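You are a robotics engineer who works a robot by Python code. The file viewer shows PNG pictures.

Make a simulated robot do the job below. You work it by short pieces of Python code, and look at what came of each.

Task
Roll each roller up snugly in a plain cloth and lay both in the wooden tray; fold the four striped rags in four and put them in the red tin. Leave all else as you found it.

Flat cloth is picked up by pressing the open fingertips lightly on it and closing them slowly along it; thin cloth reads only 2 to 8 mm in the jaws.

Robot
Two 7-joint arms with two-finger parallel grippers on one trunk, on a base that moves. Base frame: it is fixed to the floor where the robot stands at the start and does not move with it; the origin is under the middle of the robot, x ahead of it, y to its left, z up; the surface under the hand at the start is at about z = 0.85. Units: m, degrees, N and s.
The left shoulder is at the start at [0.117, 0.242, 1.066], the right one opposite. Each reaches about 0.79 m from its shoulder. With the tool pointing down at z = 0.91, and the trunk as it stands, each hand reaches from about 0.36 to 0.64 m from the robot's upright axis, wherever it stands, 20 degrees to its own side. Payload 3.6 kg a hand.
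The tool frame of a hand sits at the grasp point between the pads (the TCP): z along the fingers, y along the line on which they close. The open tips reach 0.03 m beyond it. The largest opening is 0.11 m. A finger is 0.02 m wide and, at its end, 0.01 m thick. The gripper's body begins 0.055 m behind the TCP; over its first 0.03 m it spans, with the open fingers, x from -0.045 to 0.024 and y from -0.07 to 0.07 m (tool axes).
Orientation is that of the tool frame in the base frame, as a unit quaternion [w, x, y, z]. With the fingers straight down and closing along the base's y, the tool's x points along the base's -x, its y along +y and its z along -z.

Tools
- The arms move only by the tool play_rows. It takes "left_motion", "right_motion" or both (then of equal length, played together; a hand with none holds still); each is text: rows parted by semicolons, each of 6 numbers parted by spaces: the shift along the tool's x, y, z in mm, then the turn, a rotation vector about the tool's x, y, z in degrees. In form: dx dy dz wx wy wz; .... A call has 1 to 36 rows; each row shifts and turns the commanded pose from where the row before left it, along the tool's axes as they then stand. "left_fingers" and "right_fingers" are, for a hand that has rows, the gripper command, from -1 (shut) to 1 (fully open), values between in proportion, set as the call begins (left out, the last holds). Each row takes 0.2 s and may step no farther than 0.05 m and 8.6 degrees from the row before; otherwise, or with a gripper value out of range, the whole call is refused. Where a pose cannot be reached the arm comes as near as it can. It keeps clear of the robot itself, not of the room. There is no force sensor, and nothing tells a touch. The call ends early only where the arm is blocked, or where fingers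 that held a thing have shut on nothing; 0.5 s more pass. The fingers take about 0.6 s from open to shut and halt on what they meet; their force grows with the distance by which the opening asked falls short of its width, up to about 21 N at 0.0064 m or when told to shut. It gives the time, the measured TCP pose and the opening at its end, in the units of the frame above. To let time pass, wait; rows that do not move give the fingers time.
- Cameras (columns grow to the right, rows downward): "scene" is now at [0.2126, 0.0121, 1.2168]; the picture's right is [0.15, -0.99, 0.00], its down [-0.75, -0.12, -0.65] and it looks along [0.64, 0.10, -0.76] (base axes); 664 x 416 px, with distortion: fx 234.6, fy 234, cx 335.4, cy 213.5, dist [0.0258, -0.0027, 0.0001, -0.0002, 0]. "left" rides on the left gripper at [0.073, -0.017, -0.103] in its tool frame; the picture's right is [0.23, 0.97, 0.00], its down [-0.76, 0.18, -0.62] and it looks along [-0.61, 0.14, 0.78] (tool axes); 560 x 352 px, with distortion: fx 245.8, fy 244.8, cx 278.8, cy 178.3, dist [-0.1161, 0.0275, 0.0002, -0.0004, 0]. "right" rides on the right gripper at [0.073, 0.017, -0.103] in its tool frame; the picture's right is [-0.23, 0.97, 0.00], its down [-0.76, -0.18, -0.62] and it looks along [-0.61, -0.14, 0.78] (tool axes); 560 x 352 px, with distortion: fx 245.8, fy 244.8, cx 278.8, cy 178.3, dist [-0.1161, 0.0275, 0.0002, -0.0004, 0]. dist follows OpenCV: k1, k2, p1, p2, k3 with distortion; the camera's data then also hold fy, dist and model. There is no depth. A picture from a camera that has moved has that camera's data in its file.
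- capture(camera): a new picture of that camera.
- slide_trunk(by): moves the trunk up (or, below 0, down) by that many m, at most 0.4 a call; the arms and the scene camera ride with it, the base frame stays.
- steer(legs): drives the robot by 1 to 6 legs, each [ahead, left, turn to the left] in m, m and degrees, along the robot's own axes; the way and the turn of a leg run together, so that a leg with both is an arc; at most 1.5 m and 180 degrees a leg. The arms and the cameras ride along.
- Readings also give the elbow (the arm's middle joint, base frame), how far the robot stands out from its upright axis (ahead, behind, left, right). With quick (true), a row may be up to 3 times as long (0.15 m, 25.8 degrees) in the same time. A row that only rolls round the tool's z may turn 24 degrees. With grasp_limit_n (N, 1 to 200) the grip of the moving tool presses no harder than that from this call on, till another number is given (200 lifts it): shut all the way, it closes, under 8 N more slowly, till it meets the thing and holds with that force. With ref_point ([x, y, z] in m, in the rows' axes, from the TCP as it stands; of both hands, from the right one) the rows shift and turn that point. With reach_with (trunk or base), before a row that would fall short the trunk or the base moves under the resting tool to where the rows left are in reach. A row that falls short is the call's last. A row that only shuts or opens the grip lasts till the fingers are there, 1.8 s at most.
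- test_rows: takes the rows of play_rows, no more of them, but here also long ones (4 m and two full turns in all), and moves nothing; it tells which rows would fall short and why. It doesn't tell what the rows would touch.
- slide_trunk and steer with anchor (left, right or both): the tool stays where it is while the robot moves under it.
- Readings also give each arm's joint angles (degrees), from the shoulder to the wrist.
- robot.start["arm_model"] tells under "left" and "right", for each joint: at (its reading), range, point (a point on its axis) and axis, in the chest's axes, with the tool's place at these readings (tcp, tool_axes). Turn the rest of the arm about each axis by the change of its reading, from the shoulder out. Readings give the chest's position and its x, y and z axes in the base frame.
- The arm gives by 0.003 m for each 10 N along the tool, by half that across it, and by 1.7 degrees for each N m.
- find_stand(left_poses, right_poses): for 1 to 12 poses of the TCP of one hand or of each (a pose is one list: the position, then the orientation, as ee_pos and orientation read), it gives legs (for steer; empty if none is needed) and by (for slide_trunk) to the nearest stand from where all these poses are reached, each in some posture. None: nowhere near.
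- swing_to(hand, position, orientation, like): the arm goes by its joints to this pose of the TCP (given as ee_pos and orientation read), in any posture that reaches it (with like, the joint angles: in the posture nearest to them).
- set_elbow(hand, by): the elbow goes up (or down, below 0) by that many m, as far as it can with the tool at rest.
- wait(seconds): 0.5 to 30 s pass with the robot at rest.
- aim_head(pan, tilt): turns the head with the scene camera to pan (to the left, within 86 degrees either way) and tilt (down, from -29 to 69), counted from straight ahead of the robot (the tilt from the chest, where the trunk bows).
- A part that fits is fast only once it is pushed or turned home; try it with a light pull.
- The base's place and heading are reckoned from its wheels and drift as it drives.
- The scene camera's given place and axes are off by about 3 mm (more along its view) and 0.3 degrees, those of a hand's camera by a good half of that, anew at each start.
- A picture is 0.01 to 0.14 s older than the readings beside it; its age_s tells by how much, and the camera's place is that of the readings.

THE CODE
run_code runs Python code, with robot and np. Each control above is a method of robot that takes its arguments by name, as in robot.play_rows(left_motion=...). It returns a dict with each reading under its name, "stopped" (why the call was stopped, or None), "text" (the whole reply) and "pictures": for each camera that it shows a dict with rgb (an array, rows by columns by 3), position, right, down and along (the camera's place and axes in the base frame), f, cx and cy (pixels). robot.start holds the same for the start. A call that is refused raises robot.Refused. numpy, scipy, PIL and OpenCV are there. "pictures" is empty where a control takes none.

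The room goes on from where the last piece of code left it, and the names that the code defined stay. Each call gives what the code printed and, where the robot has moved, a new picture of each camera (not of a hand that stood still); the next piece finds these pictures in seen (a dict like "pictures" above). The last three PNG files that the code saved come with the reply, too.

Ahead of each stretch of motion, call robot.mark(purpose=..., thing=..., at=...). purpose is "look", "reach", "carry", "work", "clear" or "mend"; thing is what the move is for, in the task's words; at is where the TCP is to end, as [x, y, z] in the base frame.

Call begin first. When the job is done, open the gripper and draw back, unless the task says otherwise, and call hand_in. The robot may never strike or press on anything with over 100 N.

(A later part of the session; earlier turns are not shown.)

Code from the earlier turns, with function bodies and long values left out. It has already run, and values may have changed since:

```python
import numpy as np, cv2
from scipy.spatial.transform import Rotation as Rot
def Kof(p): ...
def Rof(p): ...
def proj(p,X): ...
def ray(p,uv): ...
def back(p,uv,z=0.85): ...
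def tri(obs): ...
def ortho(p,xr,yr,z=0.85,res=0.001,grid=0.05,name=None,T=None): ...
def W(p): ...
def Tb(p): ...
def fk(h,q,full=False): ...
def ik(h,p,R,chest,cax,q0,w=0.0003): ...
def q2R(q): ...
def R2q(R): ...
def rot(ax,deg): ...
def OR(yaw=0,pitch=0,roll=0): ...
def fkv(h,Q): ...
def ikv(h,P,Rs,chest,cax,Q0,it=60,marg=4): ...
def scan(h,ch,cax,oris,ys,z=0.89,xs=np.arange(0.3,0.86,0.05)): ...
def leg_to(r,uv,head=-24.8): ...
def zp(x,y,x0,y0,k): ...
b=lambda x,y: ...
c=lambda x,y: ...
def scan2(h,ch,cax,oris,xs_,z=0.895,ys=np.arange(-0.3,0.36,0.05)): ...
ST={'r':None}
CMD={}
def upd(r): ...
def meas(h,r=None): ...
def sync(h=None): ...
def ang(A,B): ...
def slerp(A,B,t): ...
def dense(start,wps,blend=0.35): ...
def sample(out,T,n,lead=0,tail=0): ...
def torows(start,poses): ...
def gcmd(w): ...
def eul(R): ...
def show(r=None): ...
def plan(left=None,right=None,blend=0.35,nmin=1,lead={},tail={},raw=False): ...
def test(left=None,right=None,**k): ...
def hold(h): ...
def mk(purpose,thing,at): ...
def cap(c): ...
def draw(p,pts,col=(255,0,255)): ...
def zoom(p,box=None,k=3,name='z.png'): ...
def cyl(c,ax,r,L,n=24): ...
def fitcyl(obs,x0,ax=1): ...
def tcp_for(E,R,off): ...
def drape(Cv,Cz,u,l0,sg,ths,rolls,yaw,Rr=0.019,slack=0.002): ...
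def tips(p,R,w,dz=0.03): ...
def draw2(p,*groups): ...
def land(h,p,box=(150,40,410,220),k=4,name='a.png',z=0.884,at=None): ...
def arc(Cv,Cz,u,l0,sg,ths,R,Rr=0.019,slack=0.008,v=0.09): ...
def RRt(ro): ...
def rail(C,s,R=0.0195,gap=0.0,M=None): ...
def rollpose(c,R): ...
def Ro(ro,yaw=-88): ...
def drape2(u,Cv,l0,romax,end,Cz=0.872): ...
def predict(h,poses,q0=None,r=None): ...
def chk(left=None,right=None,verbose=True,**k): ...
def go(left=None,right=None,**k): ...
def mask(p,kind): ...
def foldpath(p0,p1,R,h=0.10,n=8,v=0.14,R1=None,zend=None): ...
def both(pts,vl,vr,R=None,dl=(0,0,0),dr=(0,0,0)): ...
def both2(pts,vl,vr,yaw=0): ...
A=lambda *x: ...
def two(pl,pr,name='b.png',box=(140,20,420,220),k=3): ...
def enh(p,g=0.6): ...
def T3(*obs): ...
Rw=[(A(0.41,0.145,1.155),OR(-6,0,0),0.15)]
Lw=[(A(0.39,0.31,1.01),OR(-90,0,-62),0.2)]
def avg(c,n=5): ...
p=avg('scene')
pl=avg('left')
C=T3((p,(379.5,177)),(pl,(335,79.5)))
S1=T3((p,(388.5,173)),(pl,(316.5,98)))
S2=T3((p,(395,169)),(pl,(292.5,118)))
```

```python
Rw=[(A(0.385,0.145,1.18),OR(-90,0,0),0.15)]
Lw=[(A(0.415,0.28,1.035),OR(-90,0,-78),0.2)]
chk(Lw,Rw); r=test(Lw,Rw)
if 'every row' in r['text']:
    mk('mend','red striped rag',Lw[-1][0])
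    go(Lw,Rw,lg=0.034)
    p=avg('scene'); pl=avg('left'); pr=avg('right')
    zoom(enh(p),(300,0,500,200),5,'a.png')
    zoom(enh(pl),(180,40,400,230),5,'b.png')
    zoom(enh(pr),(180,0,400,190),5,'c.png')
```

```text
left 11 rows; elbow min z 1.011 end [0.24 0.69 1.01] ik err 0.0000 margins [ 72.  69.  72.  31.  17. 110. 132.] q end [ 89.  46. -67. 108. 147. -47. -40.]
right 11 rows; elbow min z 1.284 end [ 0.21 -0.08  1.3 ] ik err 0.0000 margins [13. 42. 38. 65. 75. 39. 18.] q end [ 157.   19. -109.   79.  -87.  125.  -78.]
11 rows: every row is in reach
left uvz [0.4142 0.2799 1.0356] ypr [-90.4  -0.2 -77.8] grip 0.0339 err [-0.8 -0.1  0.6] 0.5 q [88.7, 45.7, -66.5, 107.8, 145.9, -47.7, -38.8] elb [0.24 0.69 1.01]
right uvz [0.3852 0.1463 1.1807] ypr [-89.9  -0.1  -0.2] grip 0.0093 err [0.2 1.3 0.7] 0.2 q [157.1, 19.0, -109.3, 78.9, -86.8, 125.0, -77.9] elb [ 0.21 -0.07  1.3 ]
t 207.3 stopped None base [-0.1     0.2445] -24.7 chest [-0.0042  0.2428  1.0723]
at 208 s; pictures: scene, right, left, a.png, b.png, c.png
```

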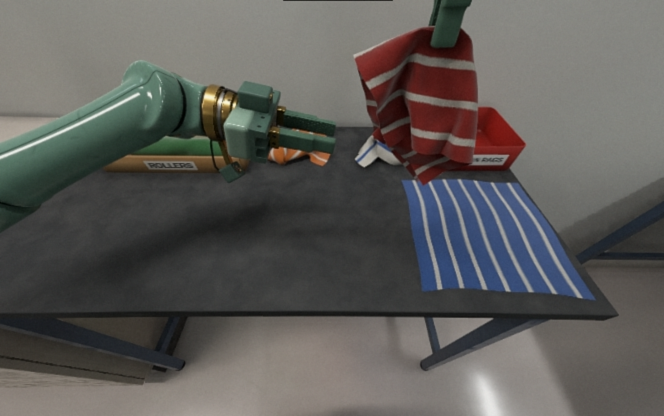

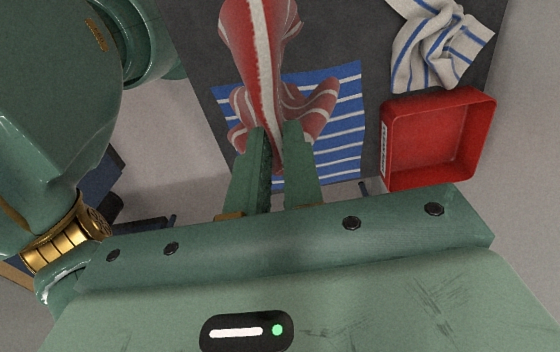

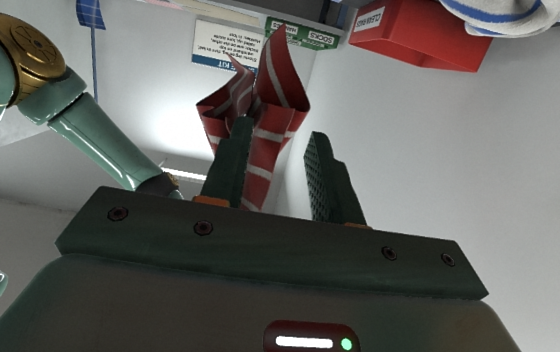

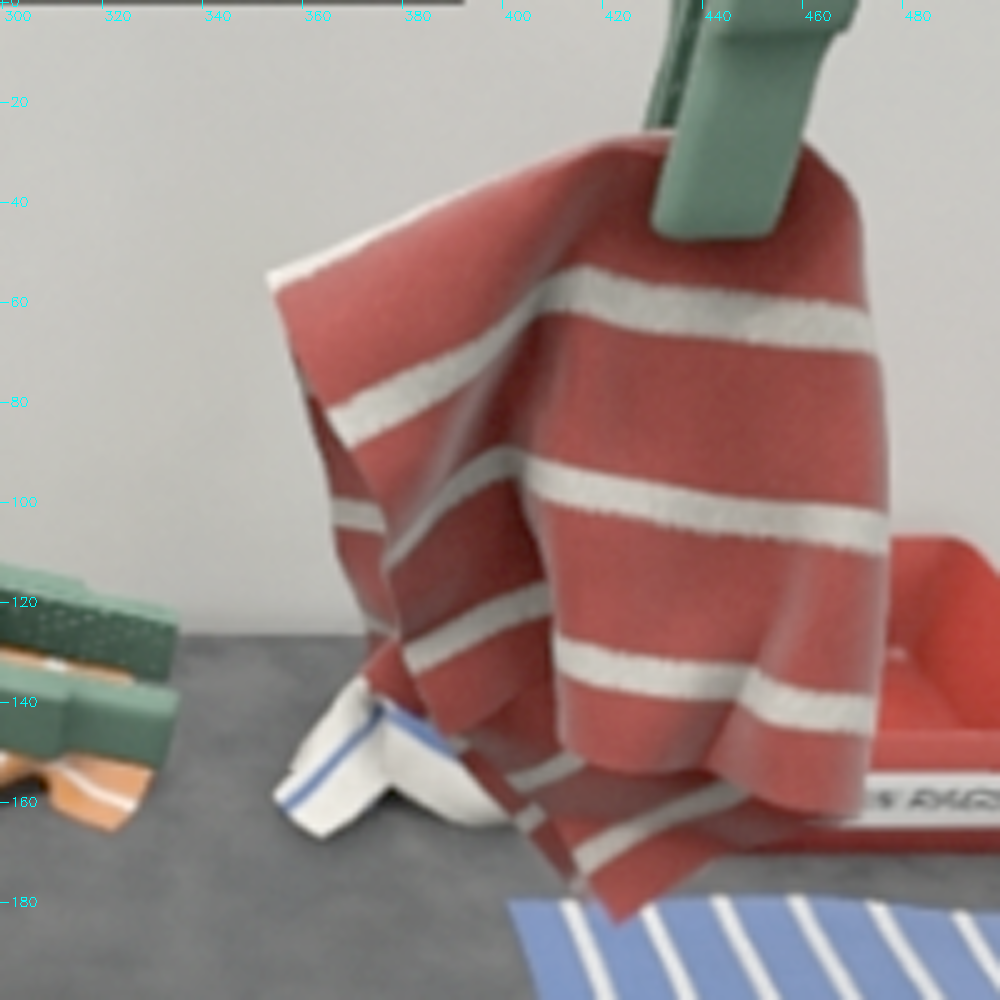

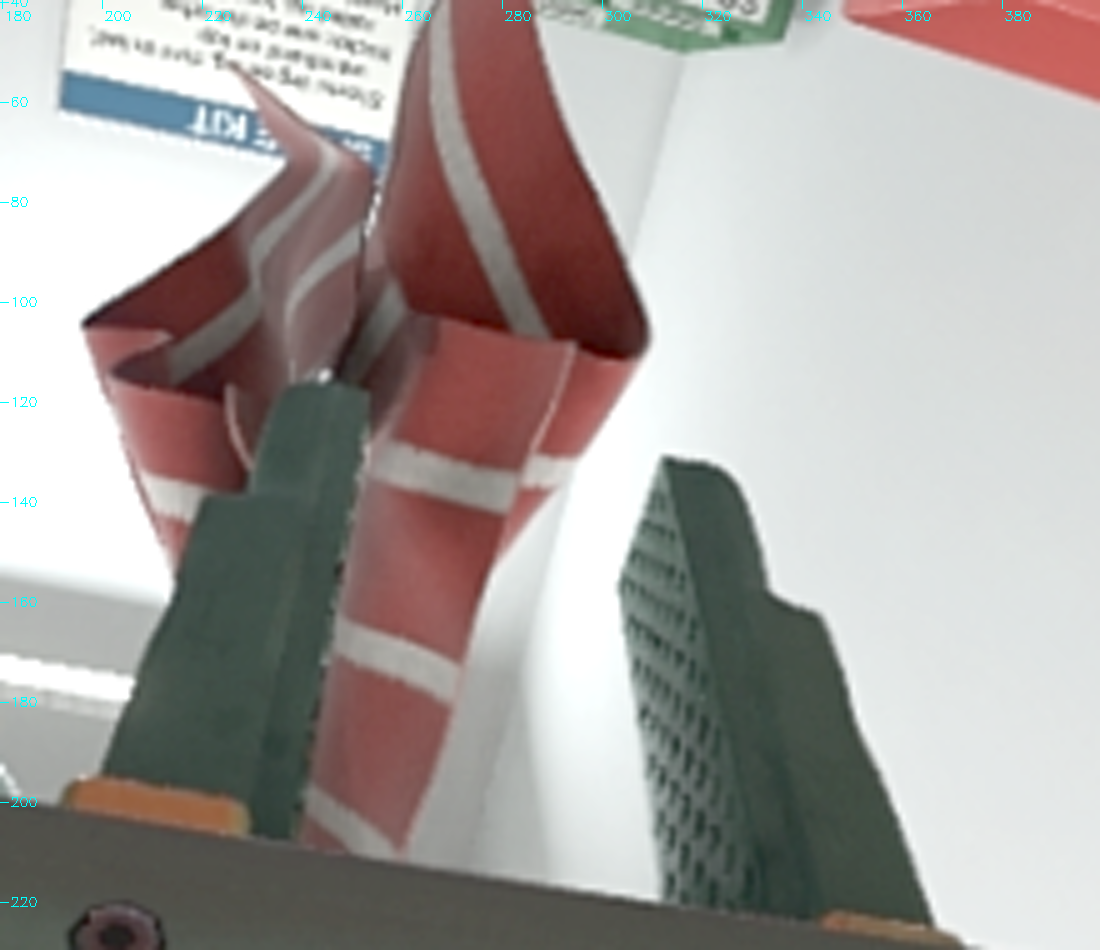

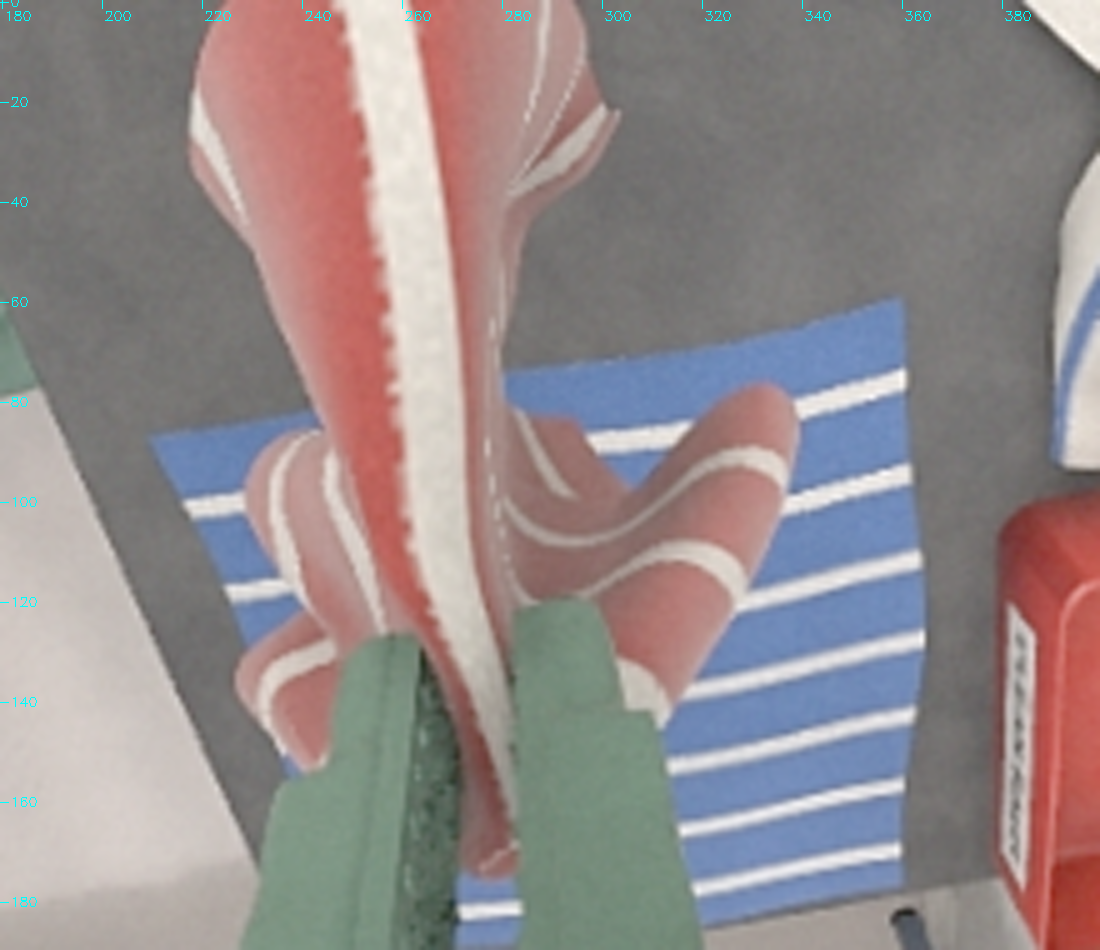

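```python
TL=T3((pr,(303.3,21.5)),(pl,(294,108))); print('TL',TL, proj(p,W(TL[0])))
s1=T3((pr,(299,22)),(pl,(283.5,137))); print('s1',s1, proj(p,W(s1[0])))
s2=T3((pr,(294.5,12)),(pl,(271,176))); print('s2',s2, proj(p,W(s2[0])))
print('side end',T3((pr,(282,46)),(pl,(264,103))))
print('TR',T3((p,(388,146.5)),(pl,(225,116.5))))
```

```text
TL (array([0.4219, 0.193 , 1.0176]), [0.0036, 0.0036]) [[368.7348 140.0835]]
s1 (array([0.4176, 0.1961, 1.0427]), [0.0046, 0.0046]) [[368.7817 126.0578]]
s2 (array([0.4139, 0.2066, 1.0757]), [0.0043, 0.0043]) [[363.7332 103.7152]]
side end (array([0.3974, 0.1761, 1.022 ]), [0.0036, 0.0036])
TR (array([0.3695, 0.1756, 1.0412]), [0.0006, 0.0006])
at 208 s; pictures: none, as the robot has not moved
```

```python
Lw=[(A(0.411,0.204,1.035),OR(-90,0,-78),0.12)]
chk(Lw,None)
mk('reach','red striped rag',Lw[-1][0])
go(Lw,None)
pl=cap('left'); pr=cap('right'); two(pl,pr,box=(160,0,400,200),k=3.5)
```

```text
left 4 rows; elbow min z 1.010 end [0.28 0.64 1.02] ik err 0.0000 margins [ 77.  58.  74.  36.  21. 119. 135.] q end [ 93.  35. -73. 106. 135. -37. -33.]
left uvz [0.4097 0.2032 1.0361] ypr [-90.4  -0.2 -77.8] grip 0.0339 err [-1.3 -0.8  1.1] 0.5 q [93.9, 35.2, -73.7, 106.1, 135.2, -37.1, -33.3] elb [0.28 0.64 1.02]
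right uvz [0.3851 0.146  1.181 ] ypr [-89.9  -0.2  -0.1] grip 0.0093 err [0.1 1.  1. ] 0.3 q [156.9, 19.0, -109.3, 79.0, -86.8, 124.9, -77.9] elb [ 0.21 -0.07  1.3 ]
t 209.7 stopped None base [-0.1     0.2445] -24.7 chest [-0.0047  0.2431  1.0733]
at 210 s; pictures: scene, left, b.png
```

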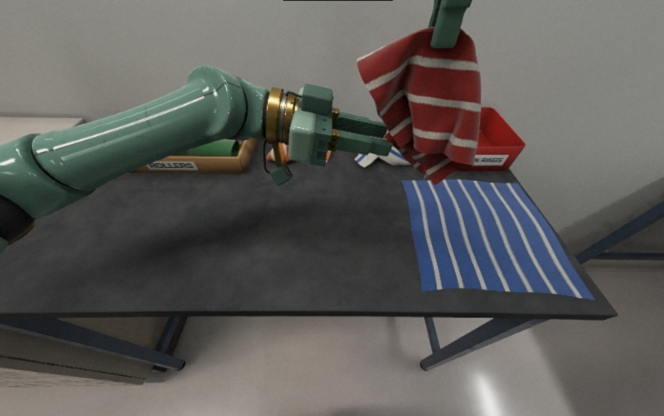

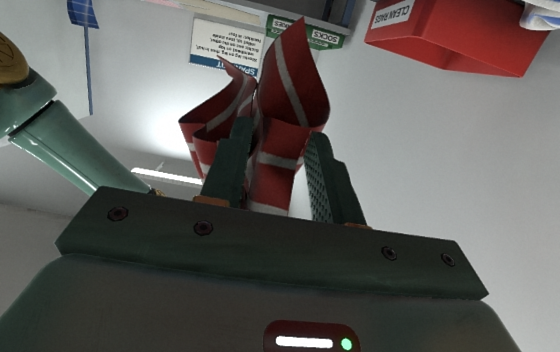

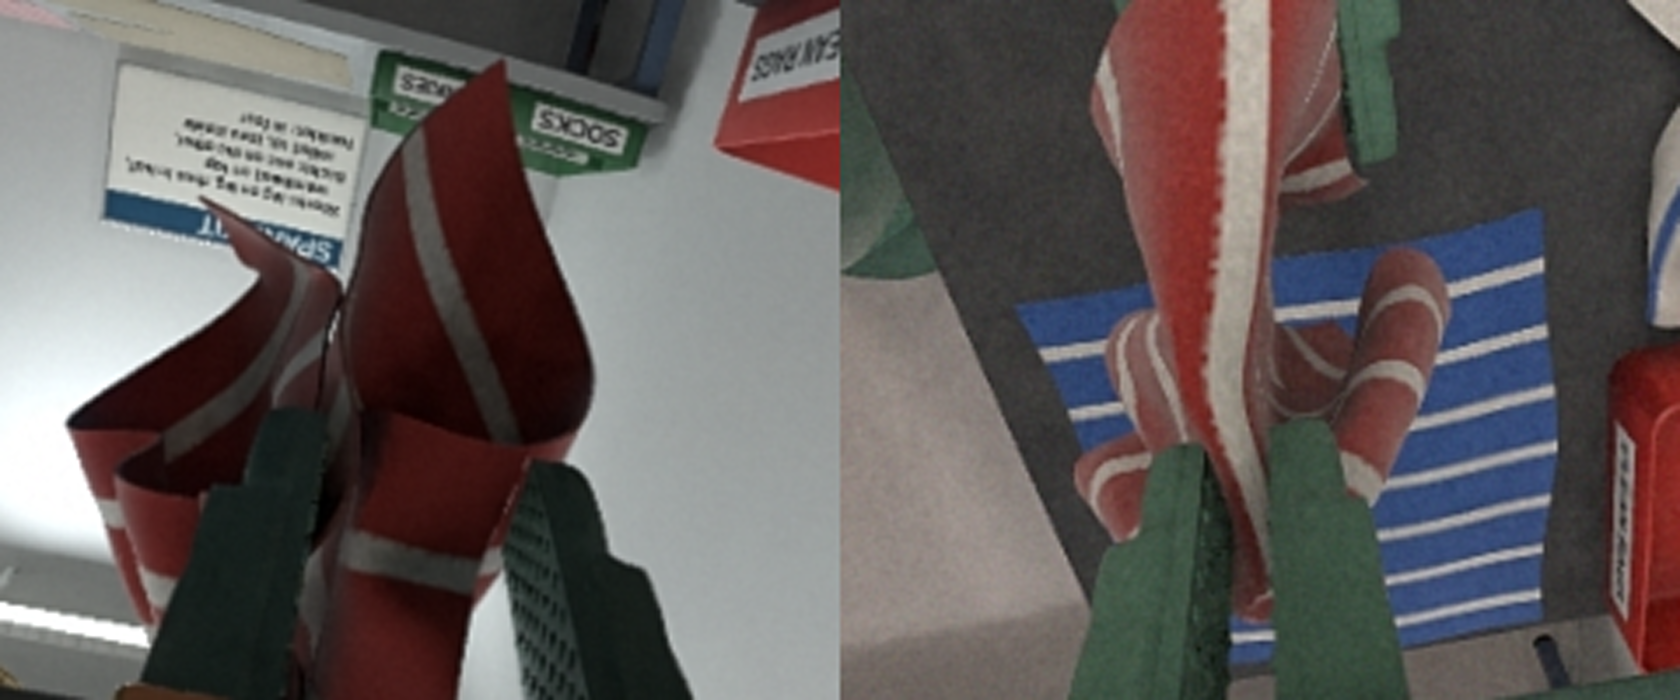

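```python
Rw=[(A(0.425,0.13,1.18),OR(-35,0,0),0.15)]
Lw=[(A(0.408,0.245,1.041),OR(-90,0,-78),0.1)]
chk(Lw,Rw); r=test(Lw,Rw)
if 'every row' in r['text']:
    mk('mend','red striped rag',Lw[-1][0])
    go(Lw,Rw,lg=0.04,tail={'left':4})
    p=avg('scene'); pl=avg('left'); pr=avg('right')
    zoom(enh(p),(300,0,500,200),5,'a.png')
    zoom(enh(pl),(180,10,400,200),5,'b.png')
    zoom(enh(pr),(180,0,400,190),5,'c.png')
```

```text
left 7 rows; elbow min z 1.018 end [0.26 0.67 1.02] ik err 0.0000 margins [ 77.  59.  74.  36.  23. 122. 137.] q end [ 92.  42. -70. 108. 141. -42. -35.]
right 7 rows; elbow min z 1.292 end [ 0.22 -0.06  1.29] ik err 0.0000 margins [14. 40. 34. 66. 74. 37. 30.] q end [ 155.   17. -113.   70.  -90.  127. -142.]
7 rows: every row is in reach
left uvz [0.4072 0.2441 1.0417] ypr [-90.3  -0.1 -77.8] grip 0.04 err [-0.8 -0.9  0.7] 0.4 q [91.5, 41.4, -69.5, 108.7, 139.9, -42.2, -34.6] elb [0.26 0.67 1.02]
right uvz [0.4251 0.1308 1.1806] ypr [-35.   -0.1   0.2] grip 0.0096 err [0.1 0.8 0.6] 0.3 q [154.6, 16.7, -112.8, 69.6, -89.6, 127.0, -142.0] elb [ 0.22 -0.06  1.29]
t 212.1 stopped None base [-0.1     0.2445] -24.7 chest [-0.0048  0.243   1.0733]
at 213 s; pictures: scene, right, left, a.png, b.png, c.png
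```

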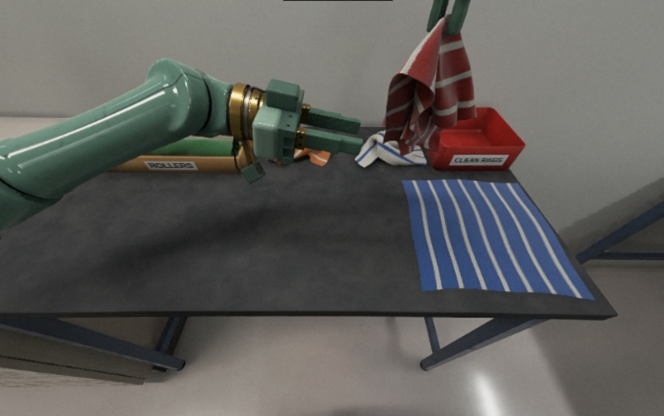

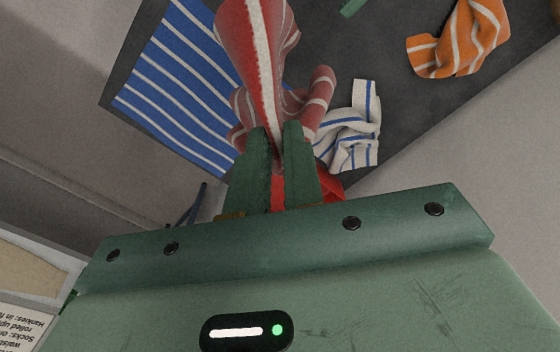

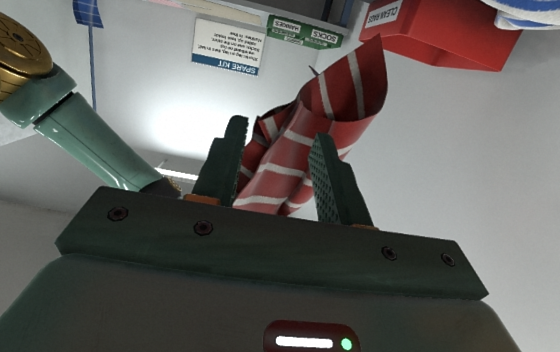

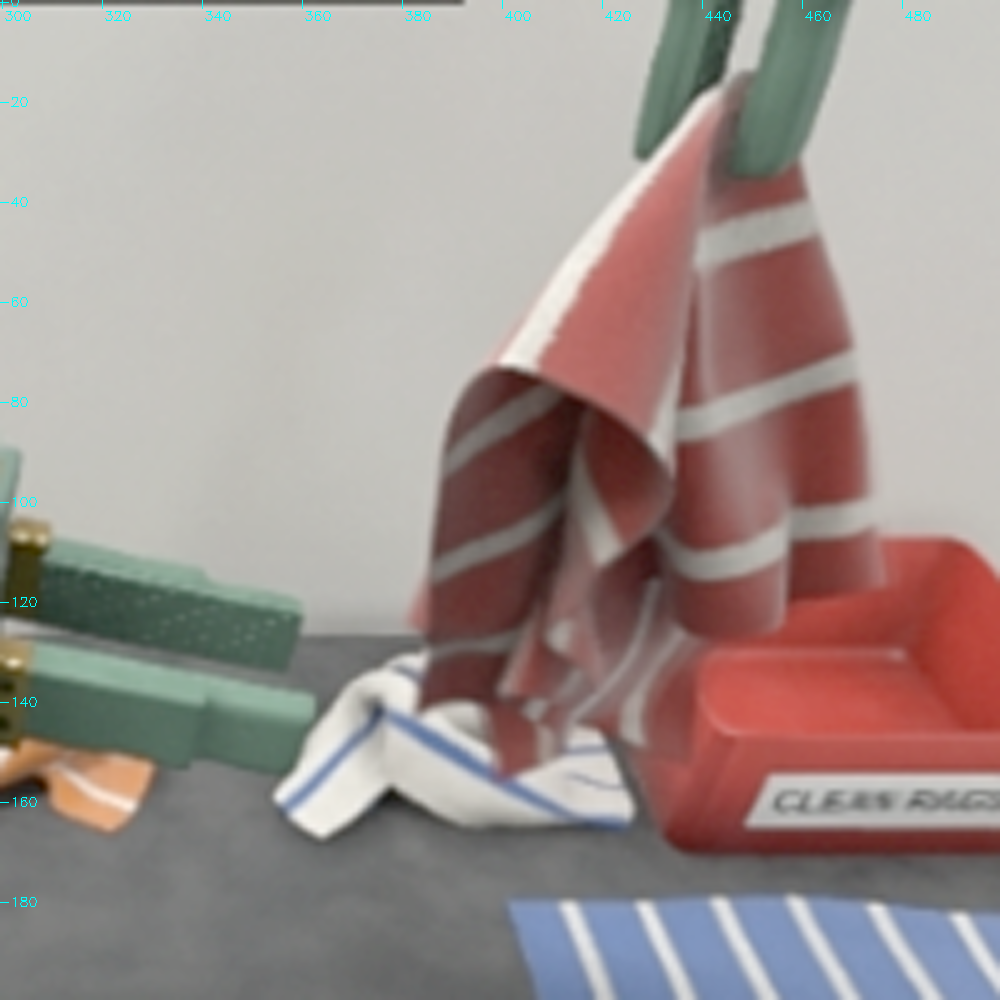

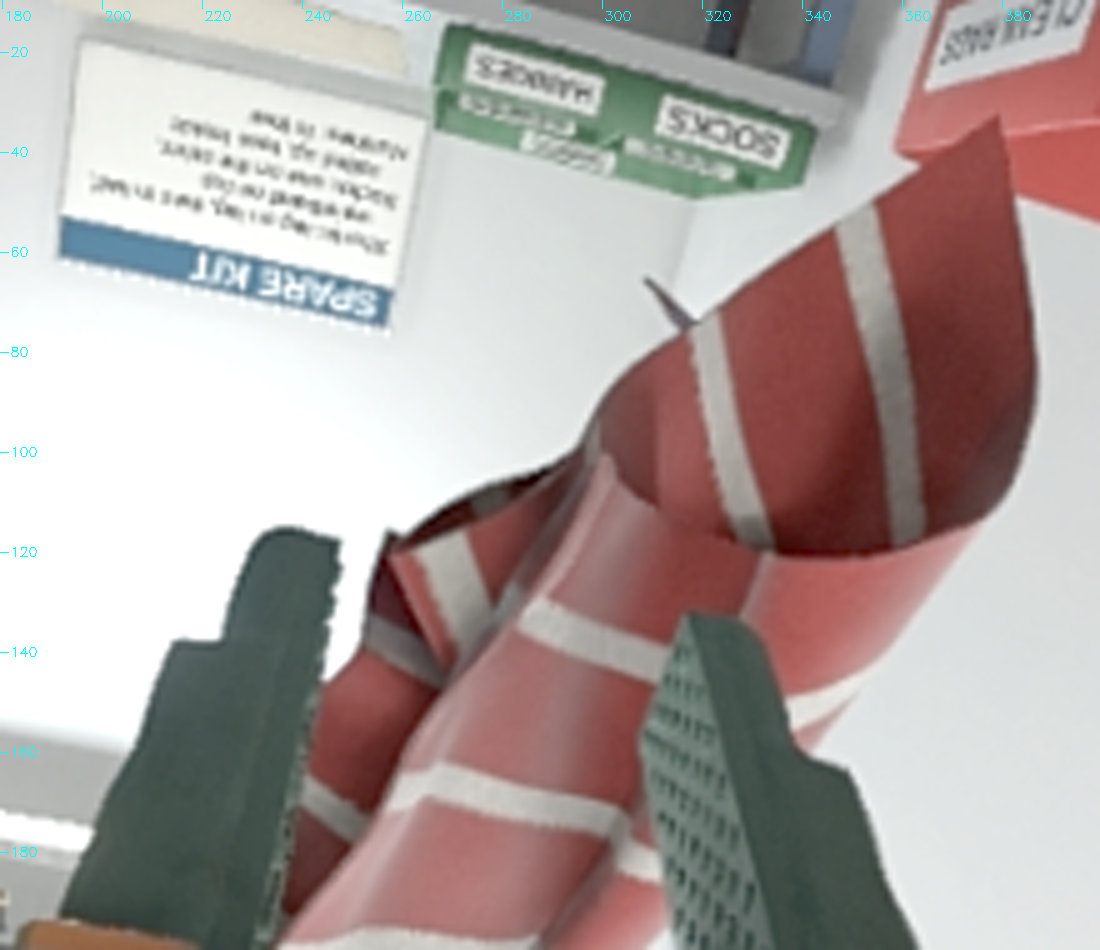

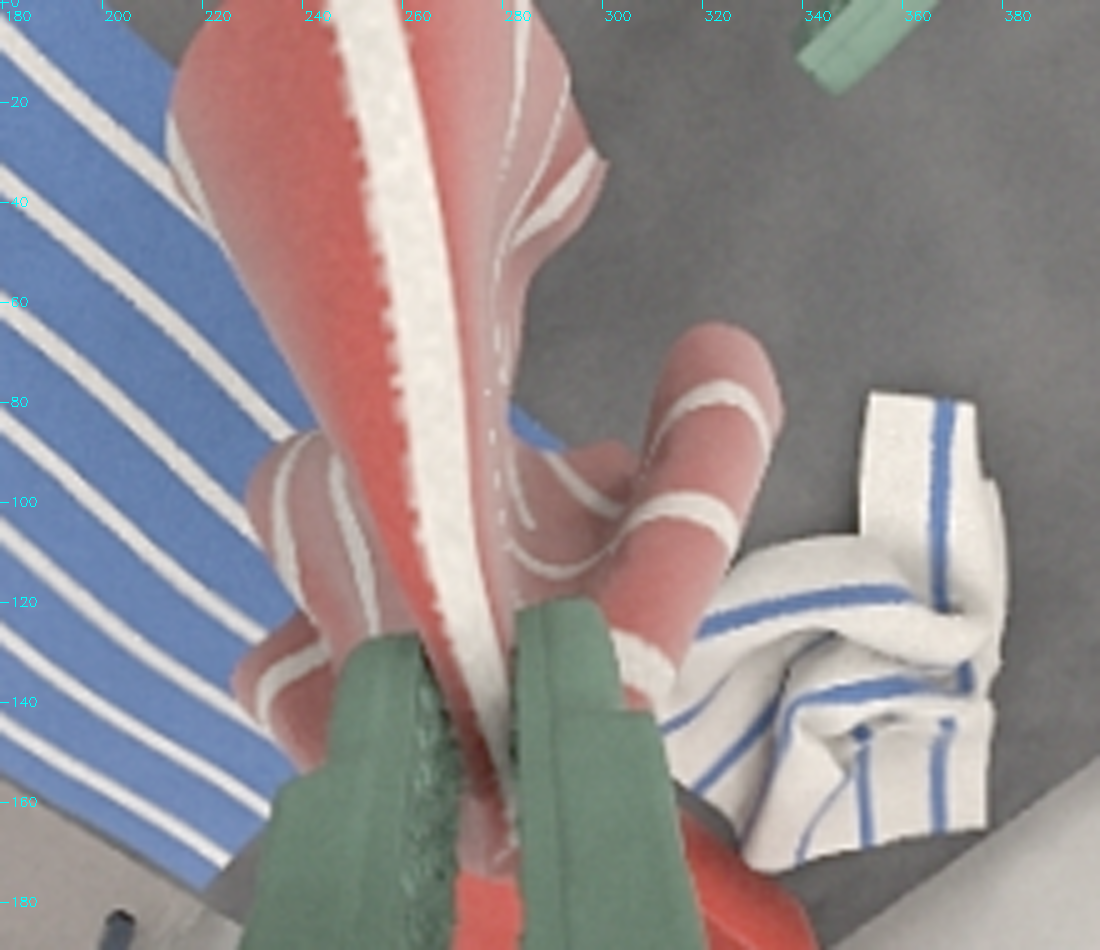

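```python
TL=T3((p,(383.5,141)),(pl,(300.5,100))); print('TL',TL)
print('s1',T3((p,(385,130)),(pl,(285,130))))
print('s2',T3((p,(386,114)),(pl,(259,169))))
print('side',T3((p,(396,141)),(pl,(304,108))))
print('lobe',T3((p,(381.5,124)),(pl,(340,121))))
```

```text
TL (array([0.4204, 0.1705, 1.0161]), [0.0013, 0.0013])
s1 (array([0.4132, 0.1732, 1.0397]), [0.0001, 0.0001])
s2 (array([0.3983, 0.1798, 1.0722]), [0.0015, 0.0015])
side (array([0.4245, 0.1526, 1.0196]), [0.0041, 0.0041])
lobe (array([0.455 , 0.1705, 1.0246]), [0.0008, 0.0008])
at 213 s; pictures: none, as the robot has not moved
```

```python
Lw=[(A(0.417,0.215,1.036),OR(-90,0,-78),0.12),(A(0.4175,0.181,1.033),OR(-90,0,-78),0.08)]
mk('reach','red striped rag',Lw[-1][0])
go(Lw,None,lg=0.027)
pl=cap('left'); pr=cap('right'); two(pl,pr,box=(160,0,400,200),k=3.5)
```

```text
left uvz [0.4164 0.1803 1.034 ] ypr [-90.2  -0.2 -77.8] grip 0.0269 err [-1.1 -0.7  1. ] 0.4 q [94.6, 31.0, -74.6, 103.0, 133.1, -36.0, -32.2] elb [0.29 0.62 1.02]
right uvz [0.4252 0.1307 1.1808] ypr [-35.2  -0.1   0.2] grip 0.0096 err [0.2 0.7 0.8] 0.3 q [154.8, 16.7, -112.8, 69.5, -89.6, 127.2, -142.0] elb [ 0.22 -0.06  1.29]
t 214.6 stopped None base [-0.1     0.2445] -24.7 chest [-0.0044  0.2431  1.0723]
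at 216 s; pictures: scene, left, b.png
```

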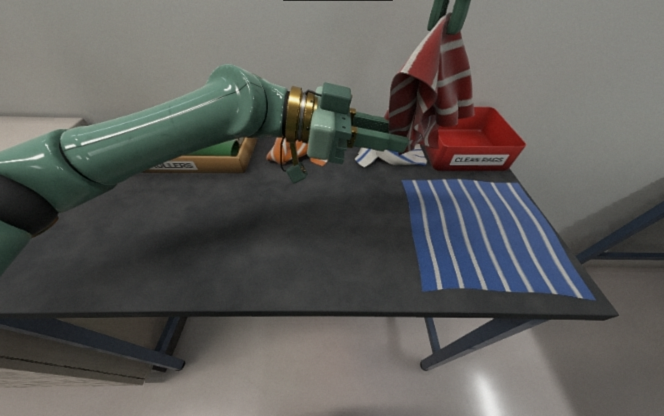

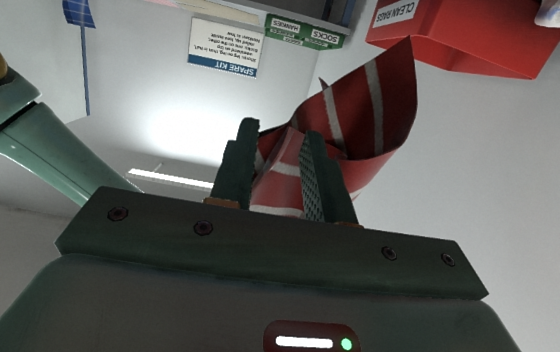

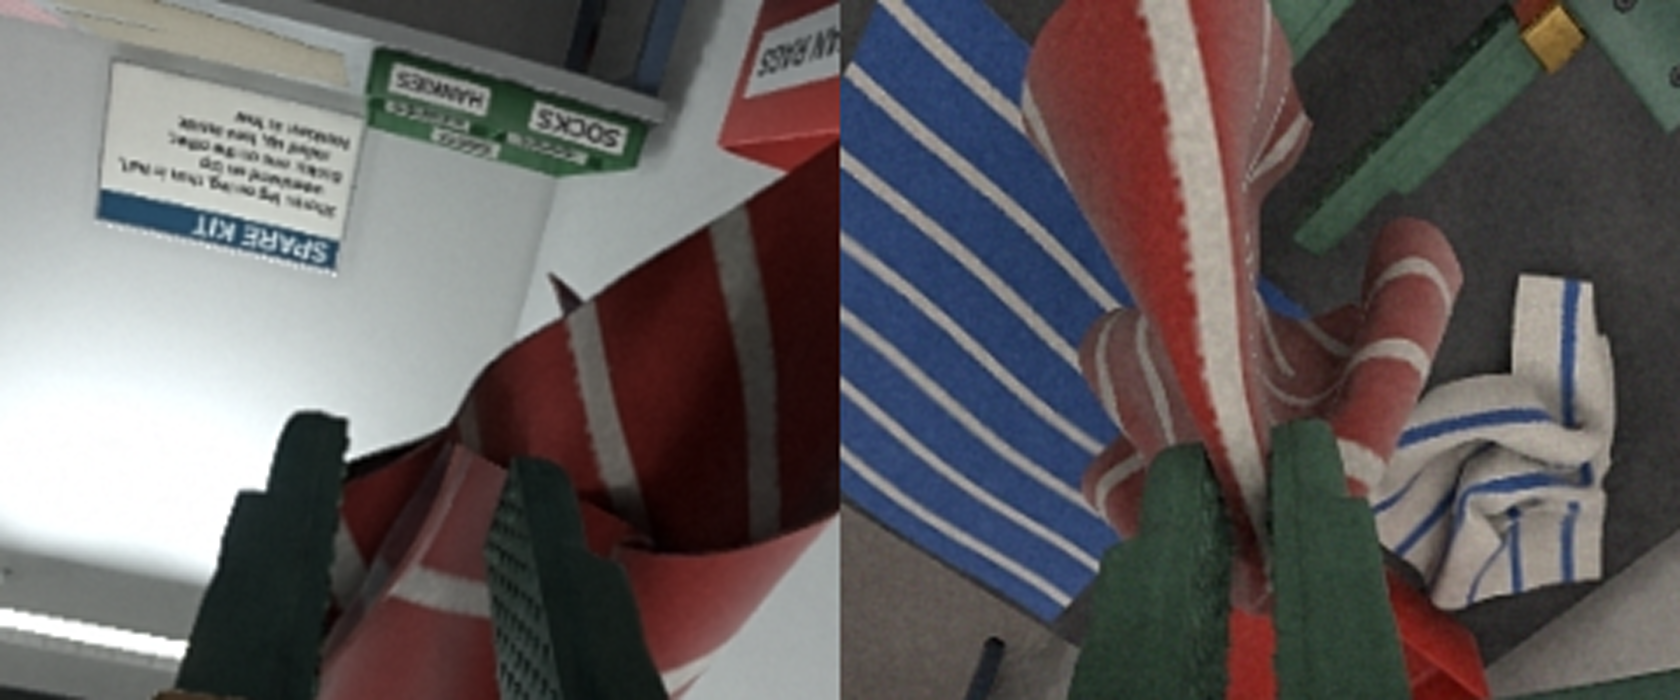

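```python
Lw=[(A(0.42,0.23,1.15),OR(-90,0,-62),0.2),(A(0.42,0.225,1.27),OR(-90,0,-45),0.2)]
Rw=[(A(0.42,0.03,1.17),OR(-60,0,20),0.2),(A(0.42,0.02,1.04),OR(-90,0,72),0.2)]
chk(Lw,Rw,lead={'right':1,'left':1}); r=test(Lw,Rw)
if 'every row' in r['text']:
    go([(A(0.4175,0.1805,1.033),None,0.08)],None,lg=0.0,nmin=2)
    if ST['r']['left_grip_width']>0.0003:
        mk('mend','red striped rag',Lw[-1][0])
        go(Lw,Rw,rg=0.04,lead={'right':1,'left':1},tail={'left':3})
    p=avg('scene'); pl=avg('left'); pr=avg('right')
```

```text
left 13 rows; elbow min z 1.019 end [0.27 0.54 1.23] ik err 0.0000 margins [ 33.  38.  68.  41.   1.  62. 139.] q end [ 137.   15.  -73.   63.  163. -102.    6.]
right 13 rows; elbow min z 1.087 end [ 0.16 -0.28  1.09] ik err 0.0000 margins [15. 40. 34. 46. 74. 37. 30.] q end [115.  68. -96.  98. -38.  74. -98.]
12 rows: every row is in reach
left uvz [0.4158 0.1802 1.0333] ypr [-90.2  -0.2 -77.8] grip 0.0019 err [-1.7 -0.3  0.3] 0.4 q [94.5, 31.1, -74.7, 103.1, 133.1, -35.9, -32.2] elb [0.29 0.62 1.02]
right uvz [0.4252 0.1306 1.1808] ypr [-35.2  -0.1   0.2] grip 0.0096 err [0.2 0.6 0.8] 0.3 q [154.8, 16.7, -112.8, 69.5, -89.6, 127.2, -142.0] elb [ 0.22 -0.06  1.29]
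t 216.3 stopped None base [-0.1     0.2445] -24.7 chest [-0.0043  0.243   1.0723]
left uvz [0.4181 0.2243 1.2709] ypr [-90.2  -0.1 -45.2] grip 0.0019 err [-1.9 -0.7  0.9] 0.3 q [131.6, 13.6, -62.7, 63.4, 157.0, -108.0, 12.0] elb [0.29 0.53 1.22]
right uvz [0.4198 0.0199 1.0408] ypr [-90.3   0.4  71.8] grip 0.0397 err [-0.2 -0.1  0.8] 0.5 q [115.4, 68.7, -96.7, 98.6, -38.3, 73.1, -97.7] elb [ 0.15 -0.28  1.09]
t 220.0 stopped None base [-0.1     0.2445] -24.7 chest [-0.0046  0.2426  1.0728]
at 222 s; pictures: scene, right, left
```

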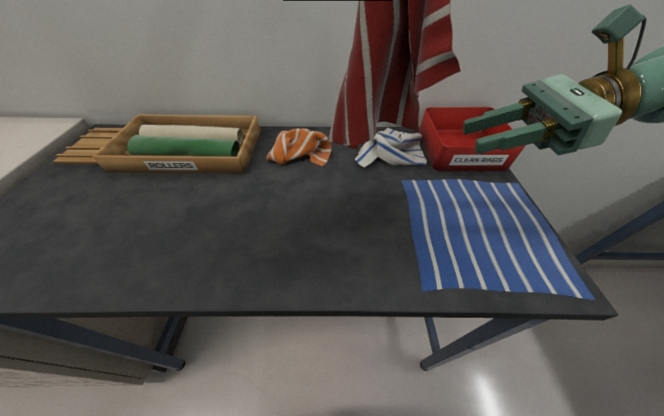

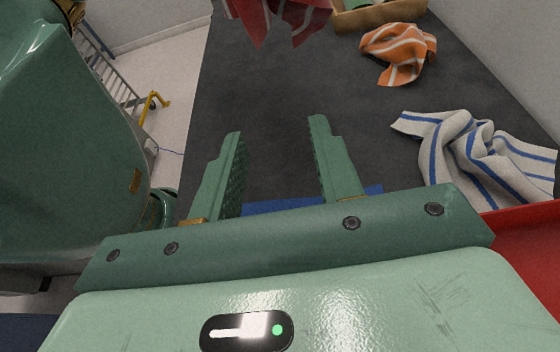

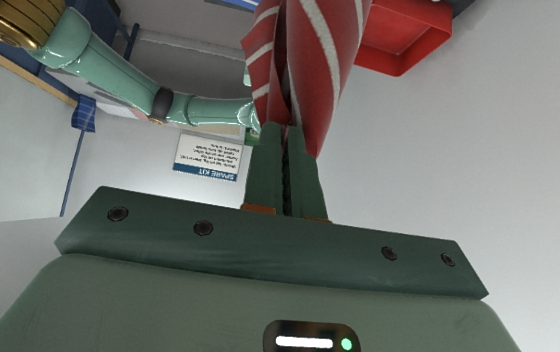

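```python
mk('look','red striped rag',CMD['left'][0])
upd(robot.aim_head(pan=0,tilt=28))
p=avg('scene'); pl=avg('left'); pr=avg('right')
zoom(enh(p),(260,40,540,290),4,'a.png')
zoom(enh(pr),(180,0,380,100),6,'b.png')
zoom(enh(pl),(200,0,420,200),4,'c.png')
```

```text
at 224 s; pictures: scene, a.png, b.png, c.png
```

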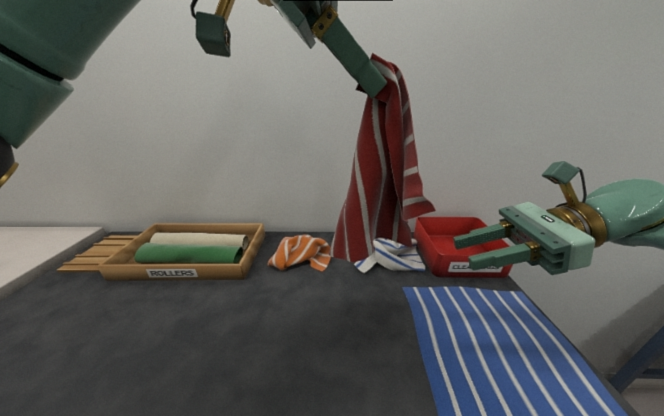

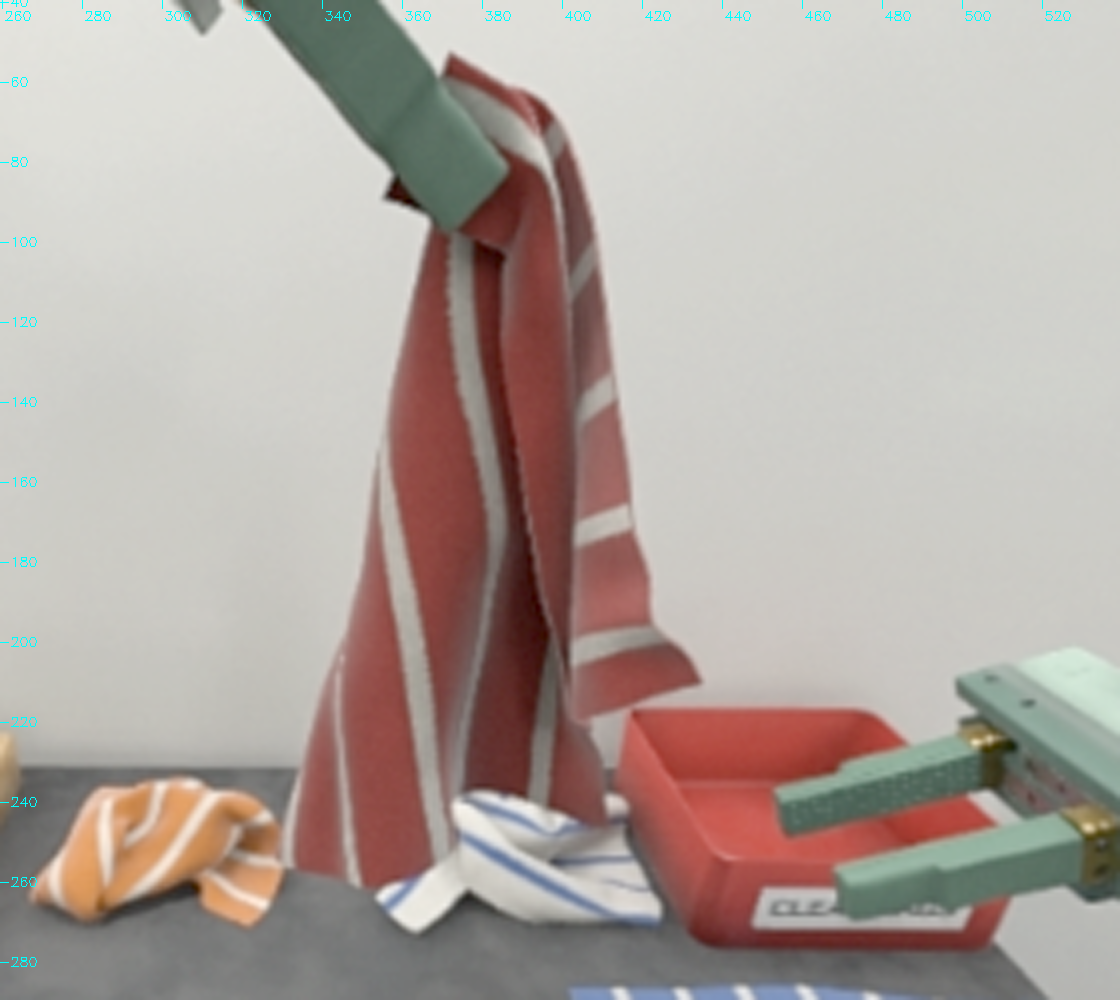

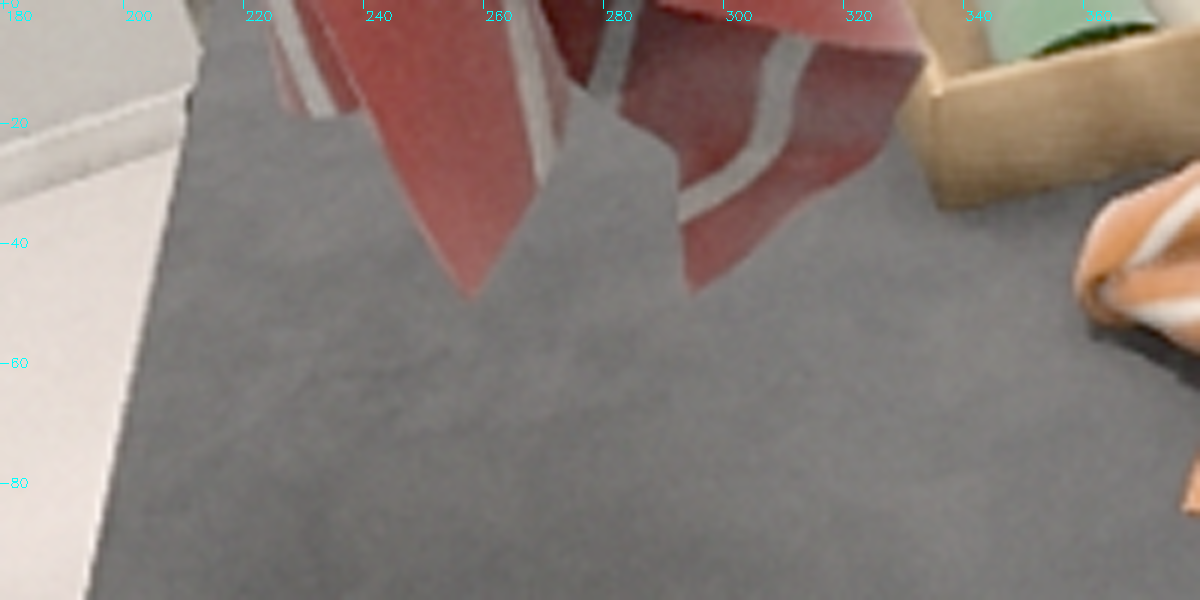

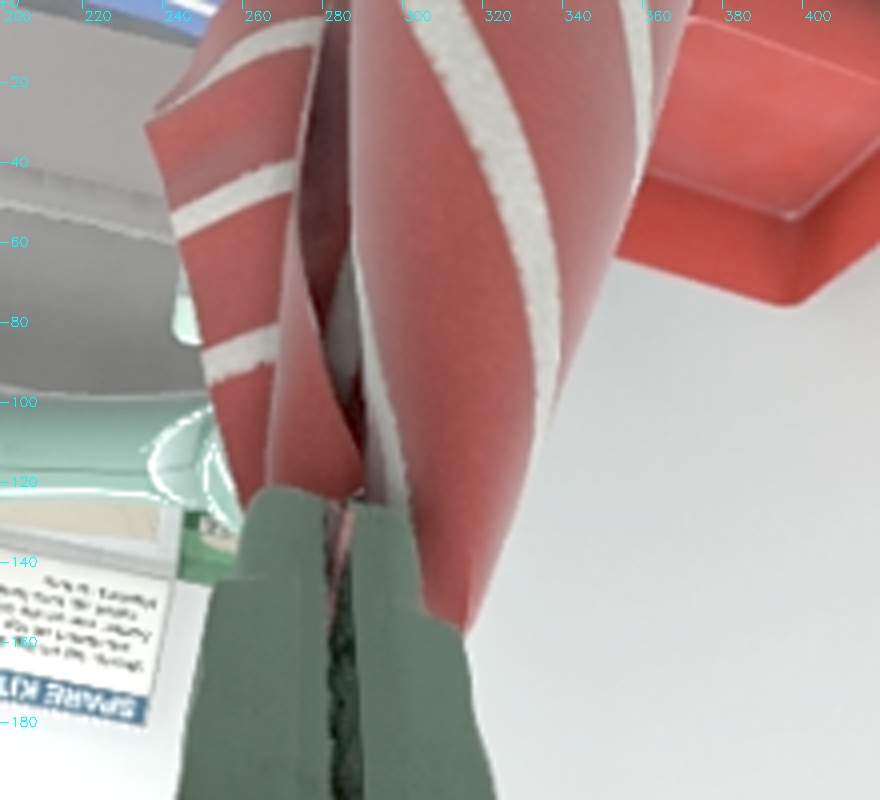

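```python
zoom(enh(p),(390,150,450,235),12,'a.png')
zoom(enh(pl),(220,0,300,100),9,'b.png')
print('s6',T3((p,(417,168)),(pl,(242.5,55.5))))
print('s5',T3((p,(413,136)),(pl,(250,91))))
print('s7',T3((p,(424,198)),(pl,(238,27))))
# epipolar line of the corner in the left picture
d=ray(p,(434.5,210))[0]
for t in np.arange(0.26,0.42,0.02):
    X=p['position']+d*t; print(np.round(Tb(X),3),np.round(proj(pl,X)[0]),np.round(proj(pr,X)[0]))
```

```text
s6 (array([0.3789, 0.1533, 1.1708]), [0.0019, 0.0019])
s5 (array([0.3913, 0.1588, 1.2034]), [0.0012, 0.0012])
s7 (array([0.3684, 0.144 , 1.1383]), [0.0029, 0.0029])
[0.338 0.142 1.141] [204.  27.] [ 85. -74.]
[0.354 0.134 1.133] [224.  29.] [117. -60.]
[0.37  0.127 1.124] [243.  31.] [149. -48.]
[0.387 0.119 1.116] [260.  32.] [180. -37.]
[0.403 0.111 1.107] [275.  34.] [212. -26.]
[0.42  0.103 1.099] [290.  36.] [245. -14.]
[0.436 0.096 1.09 ] [303.  37.] [278.  -1.]
[0.452 0.088 1.082] [315.  39.] [312.  13.]
at 224 s; pictures: a.png, b.png
```

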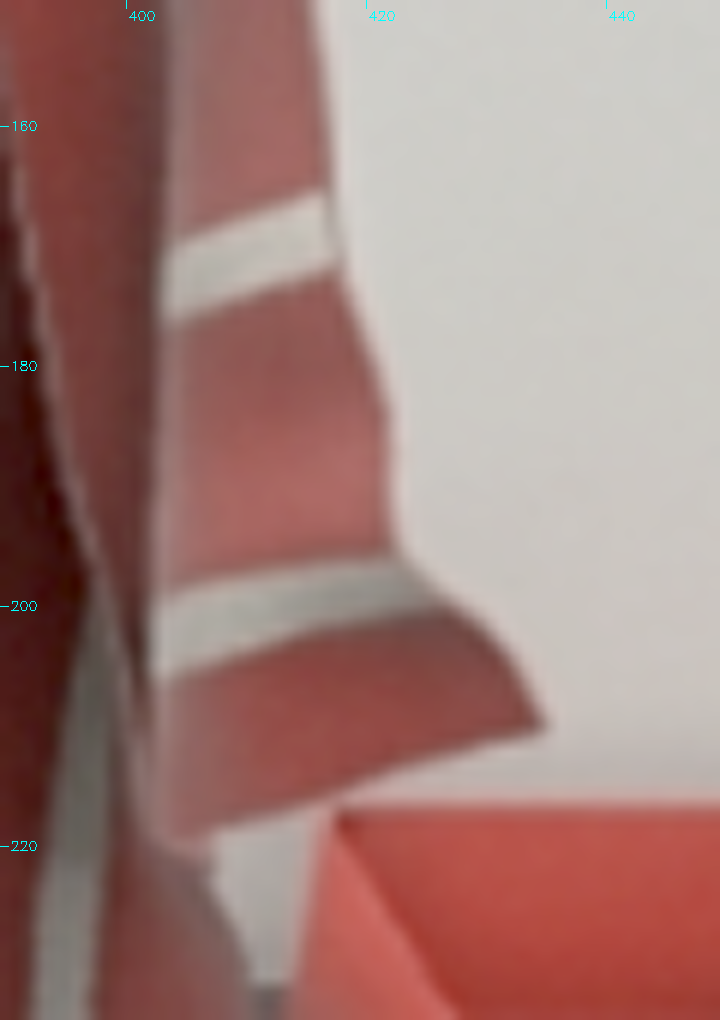

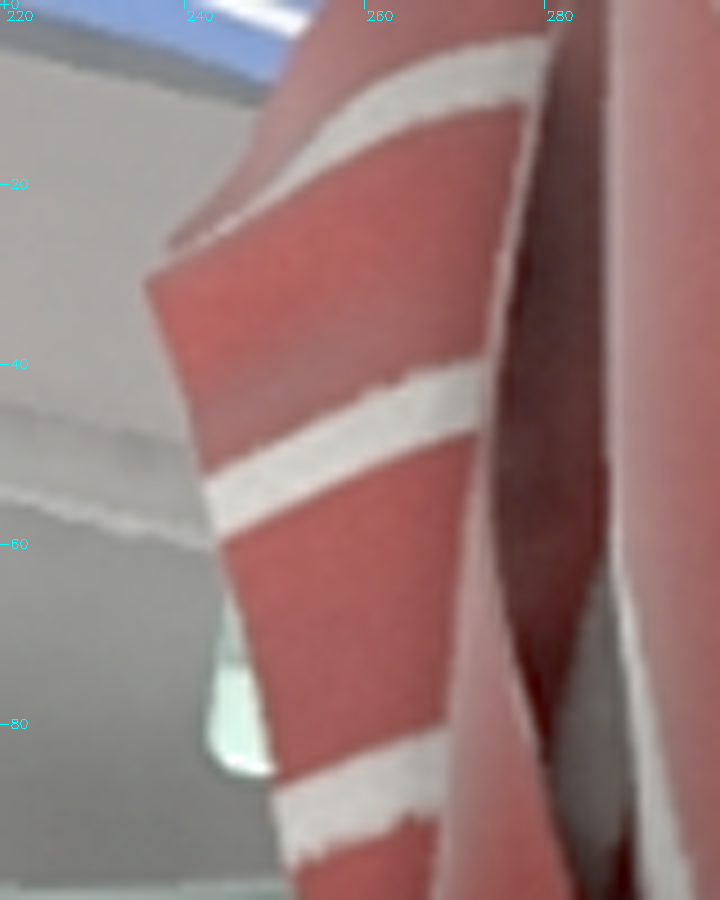

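```python
def Rz(a): return Rot.from_euler('z',a,degrees=True).as_matrix()
Rg=Rz(-22)@OR(-90,0,75)
E=A(0.374,0.147,1.127); Pg=E-Rg@A(0,0,0.03)
Rw=[(Pg-Rg@A(0,0,0.05),Rg,0.18)]
chk(None,Rw); r=test(None,Rw)
if 'every row' in r['text']:
    mk('reach','red striped rag',Pg)
    go(None,Rw,rg=0.036)
    p=avg('scene'); pl=avg('left'); pr=avg('right')
    zoom(enh(draw2(pr,[A(0.366,0.129,1.126)],tips(Pg,Rg,0.036))),(160,0,400,200),5,'a.png')
```

```text
right 4 rows; elbow min z 1.093 end [ 0.09 -0.3   1.11] ik err 0.0000 margins [ 33.  68.  51.  14. 111. 101.  86.] q end [137.  79. -95. 130. -53.  39. -36.]
4 rows: every row is in reach
left uvz [0.4183 0.2241 1.2706] ypr [-90.2  -0.1 -45.2] grip 0.0019 err [-1.7 -0.9  0.6] 0.3 q [131.6, 13.7, -62.7, 63.5, 157.0, -107.9, 12.0] elb [0.29 0.53 1.22]
right uvz [0.345  0.0756 1.1492] ypr [-95.6  21.3  74.2] grip 0.0358 err [-0.   0.2  1.5] 0.4 q [134.0, 79.2, -92.0, 130.1, -53.9, 39.2, -35.1] elb [ 0.09 -0.3   1.11]
t 225.1 stopped None base [-0.1     0.2445] -24.7 chest [-0.0045  0.2425  1.0728]
at 226 s; pictures: scene, right, a.png
```

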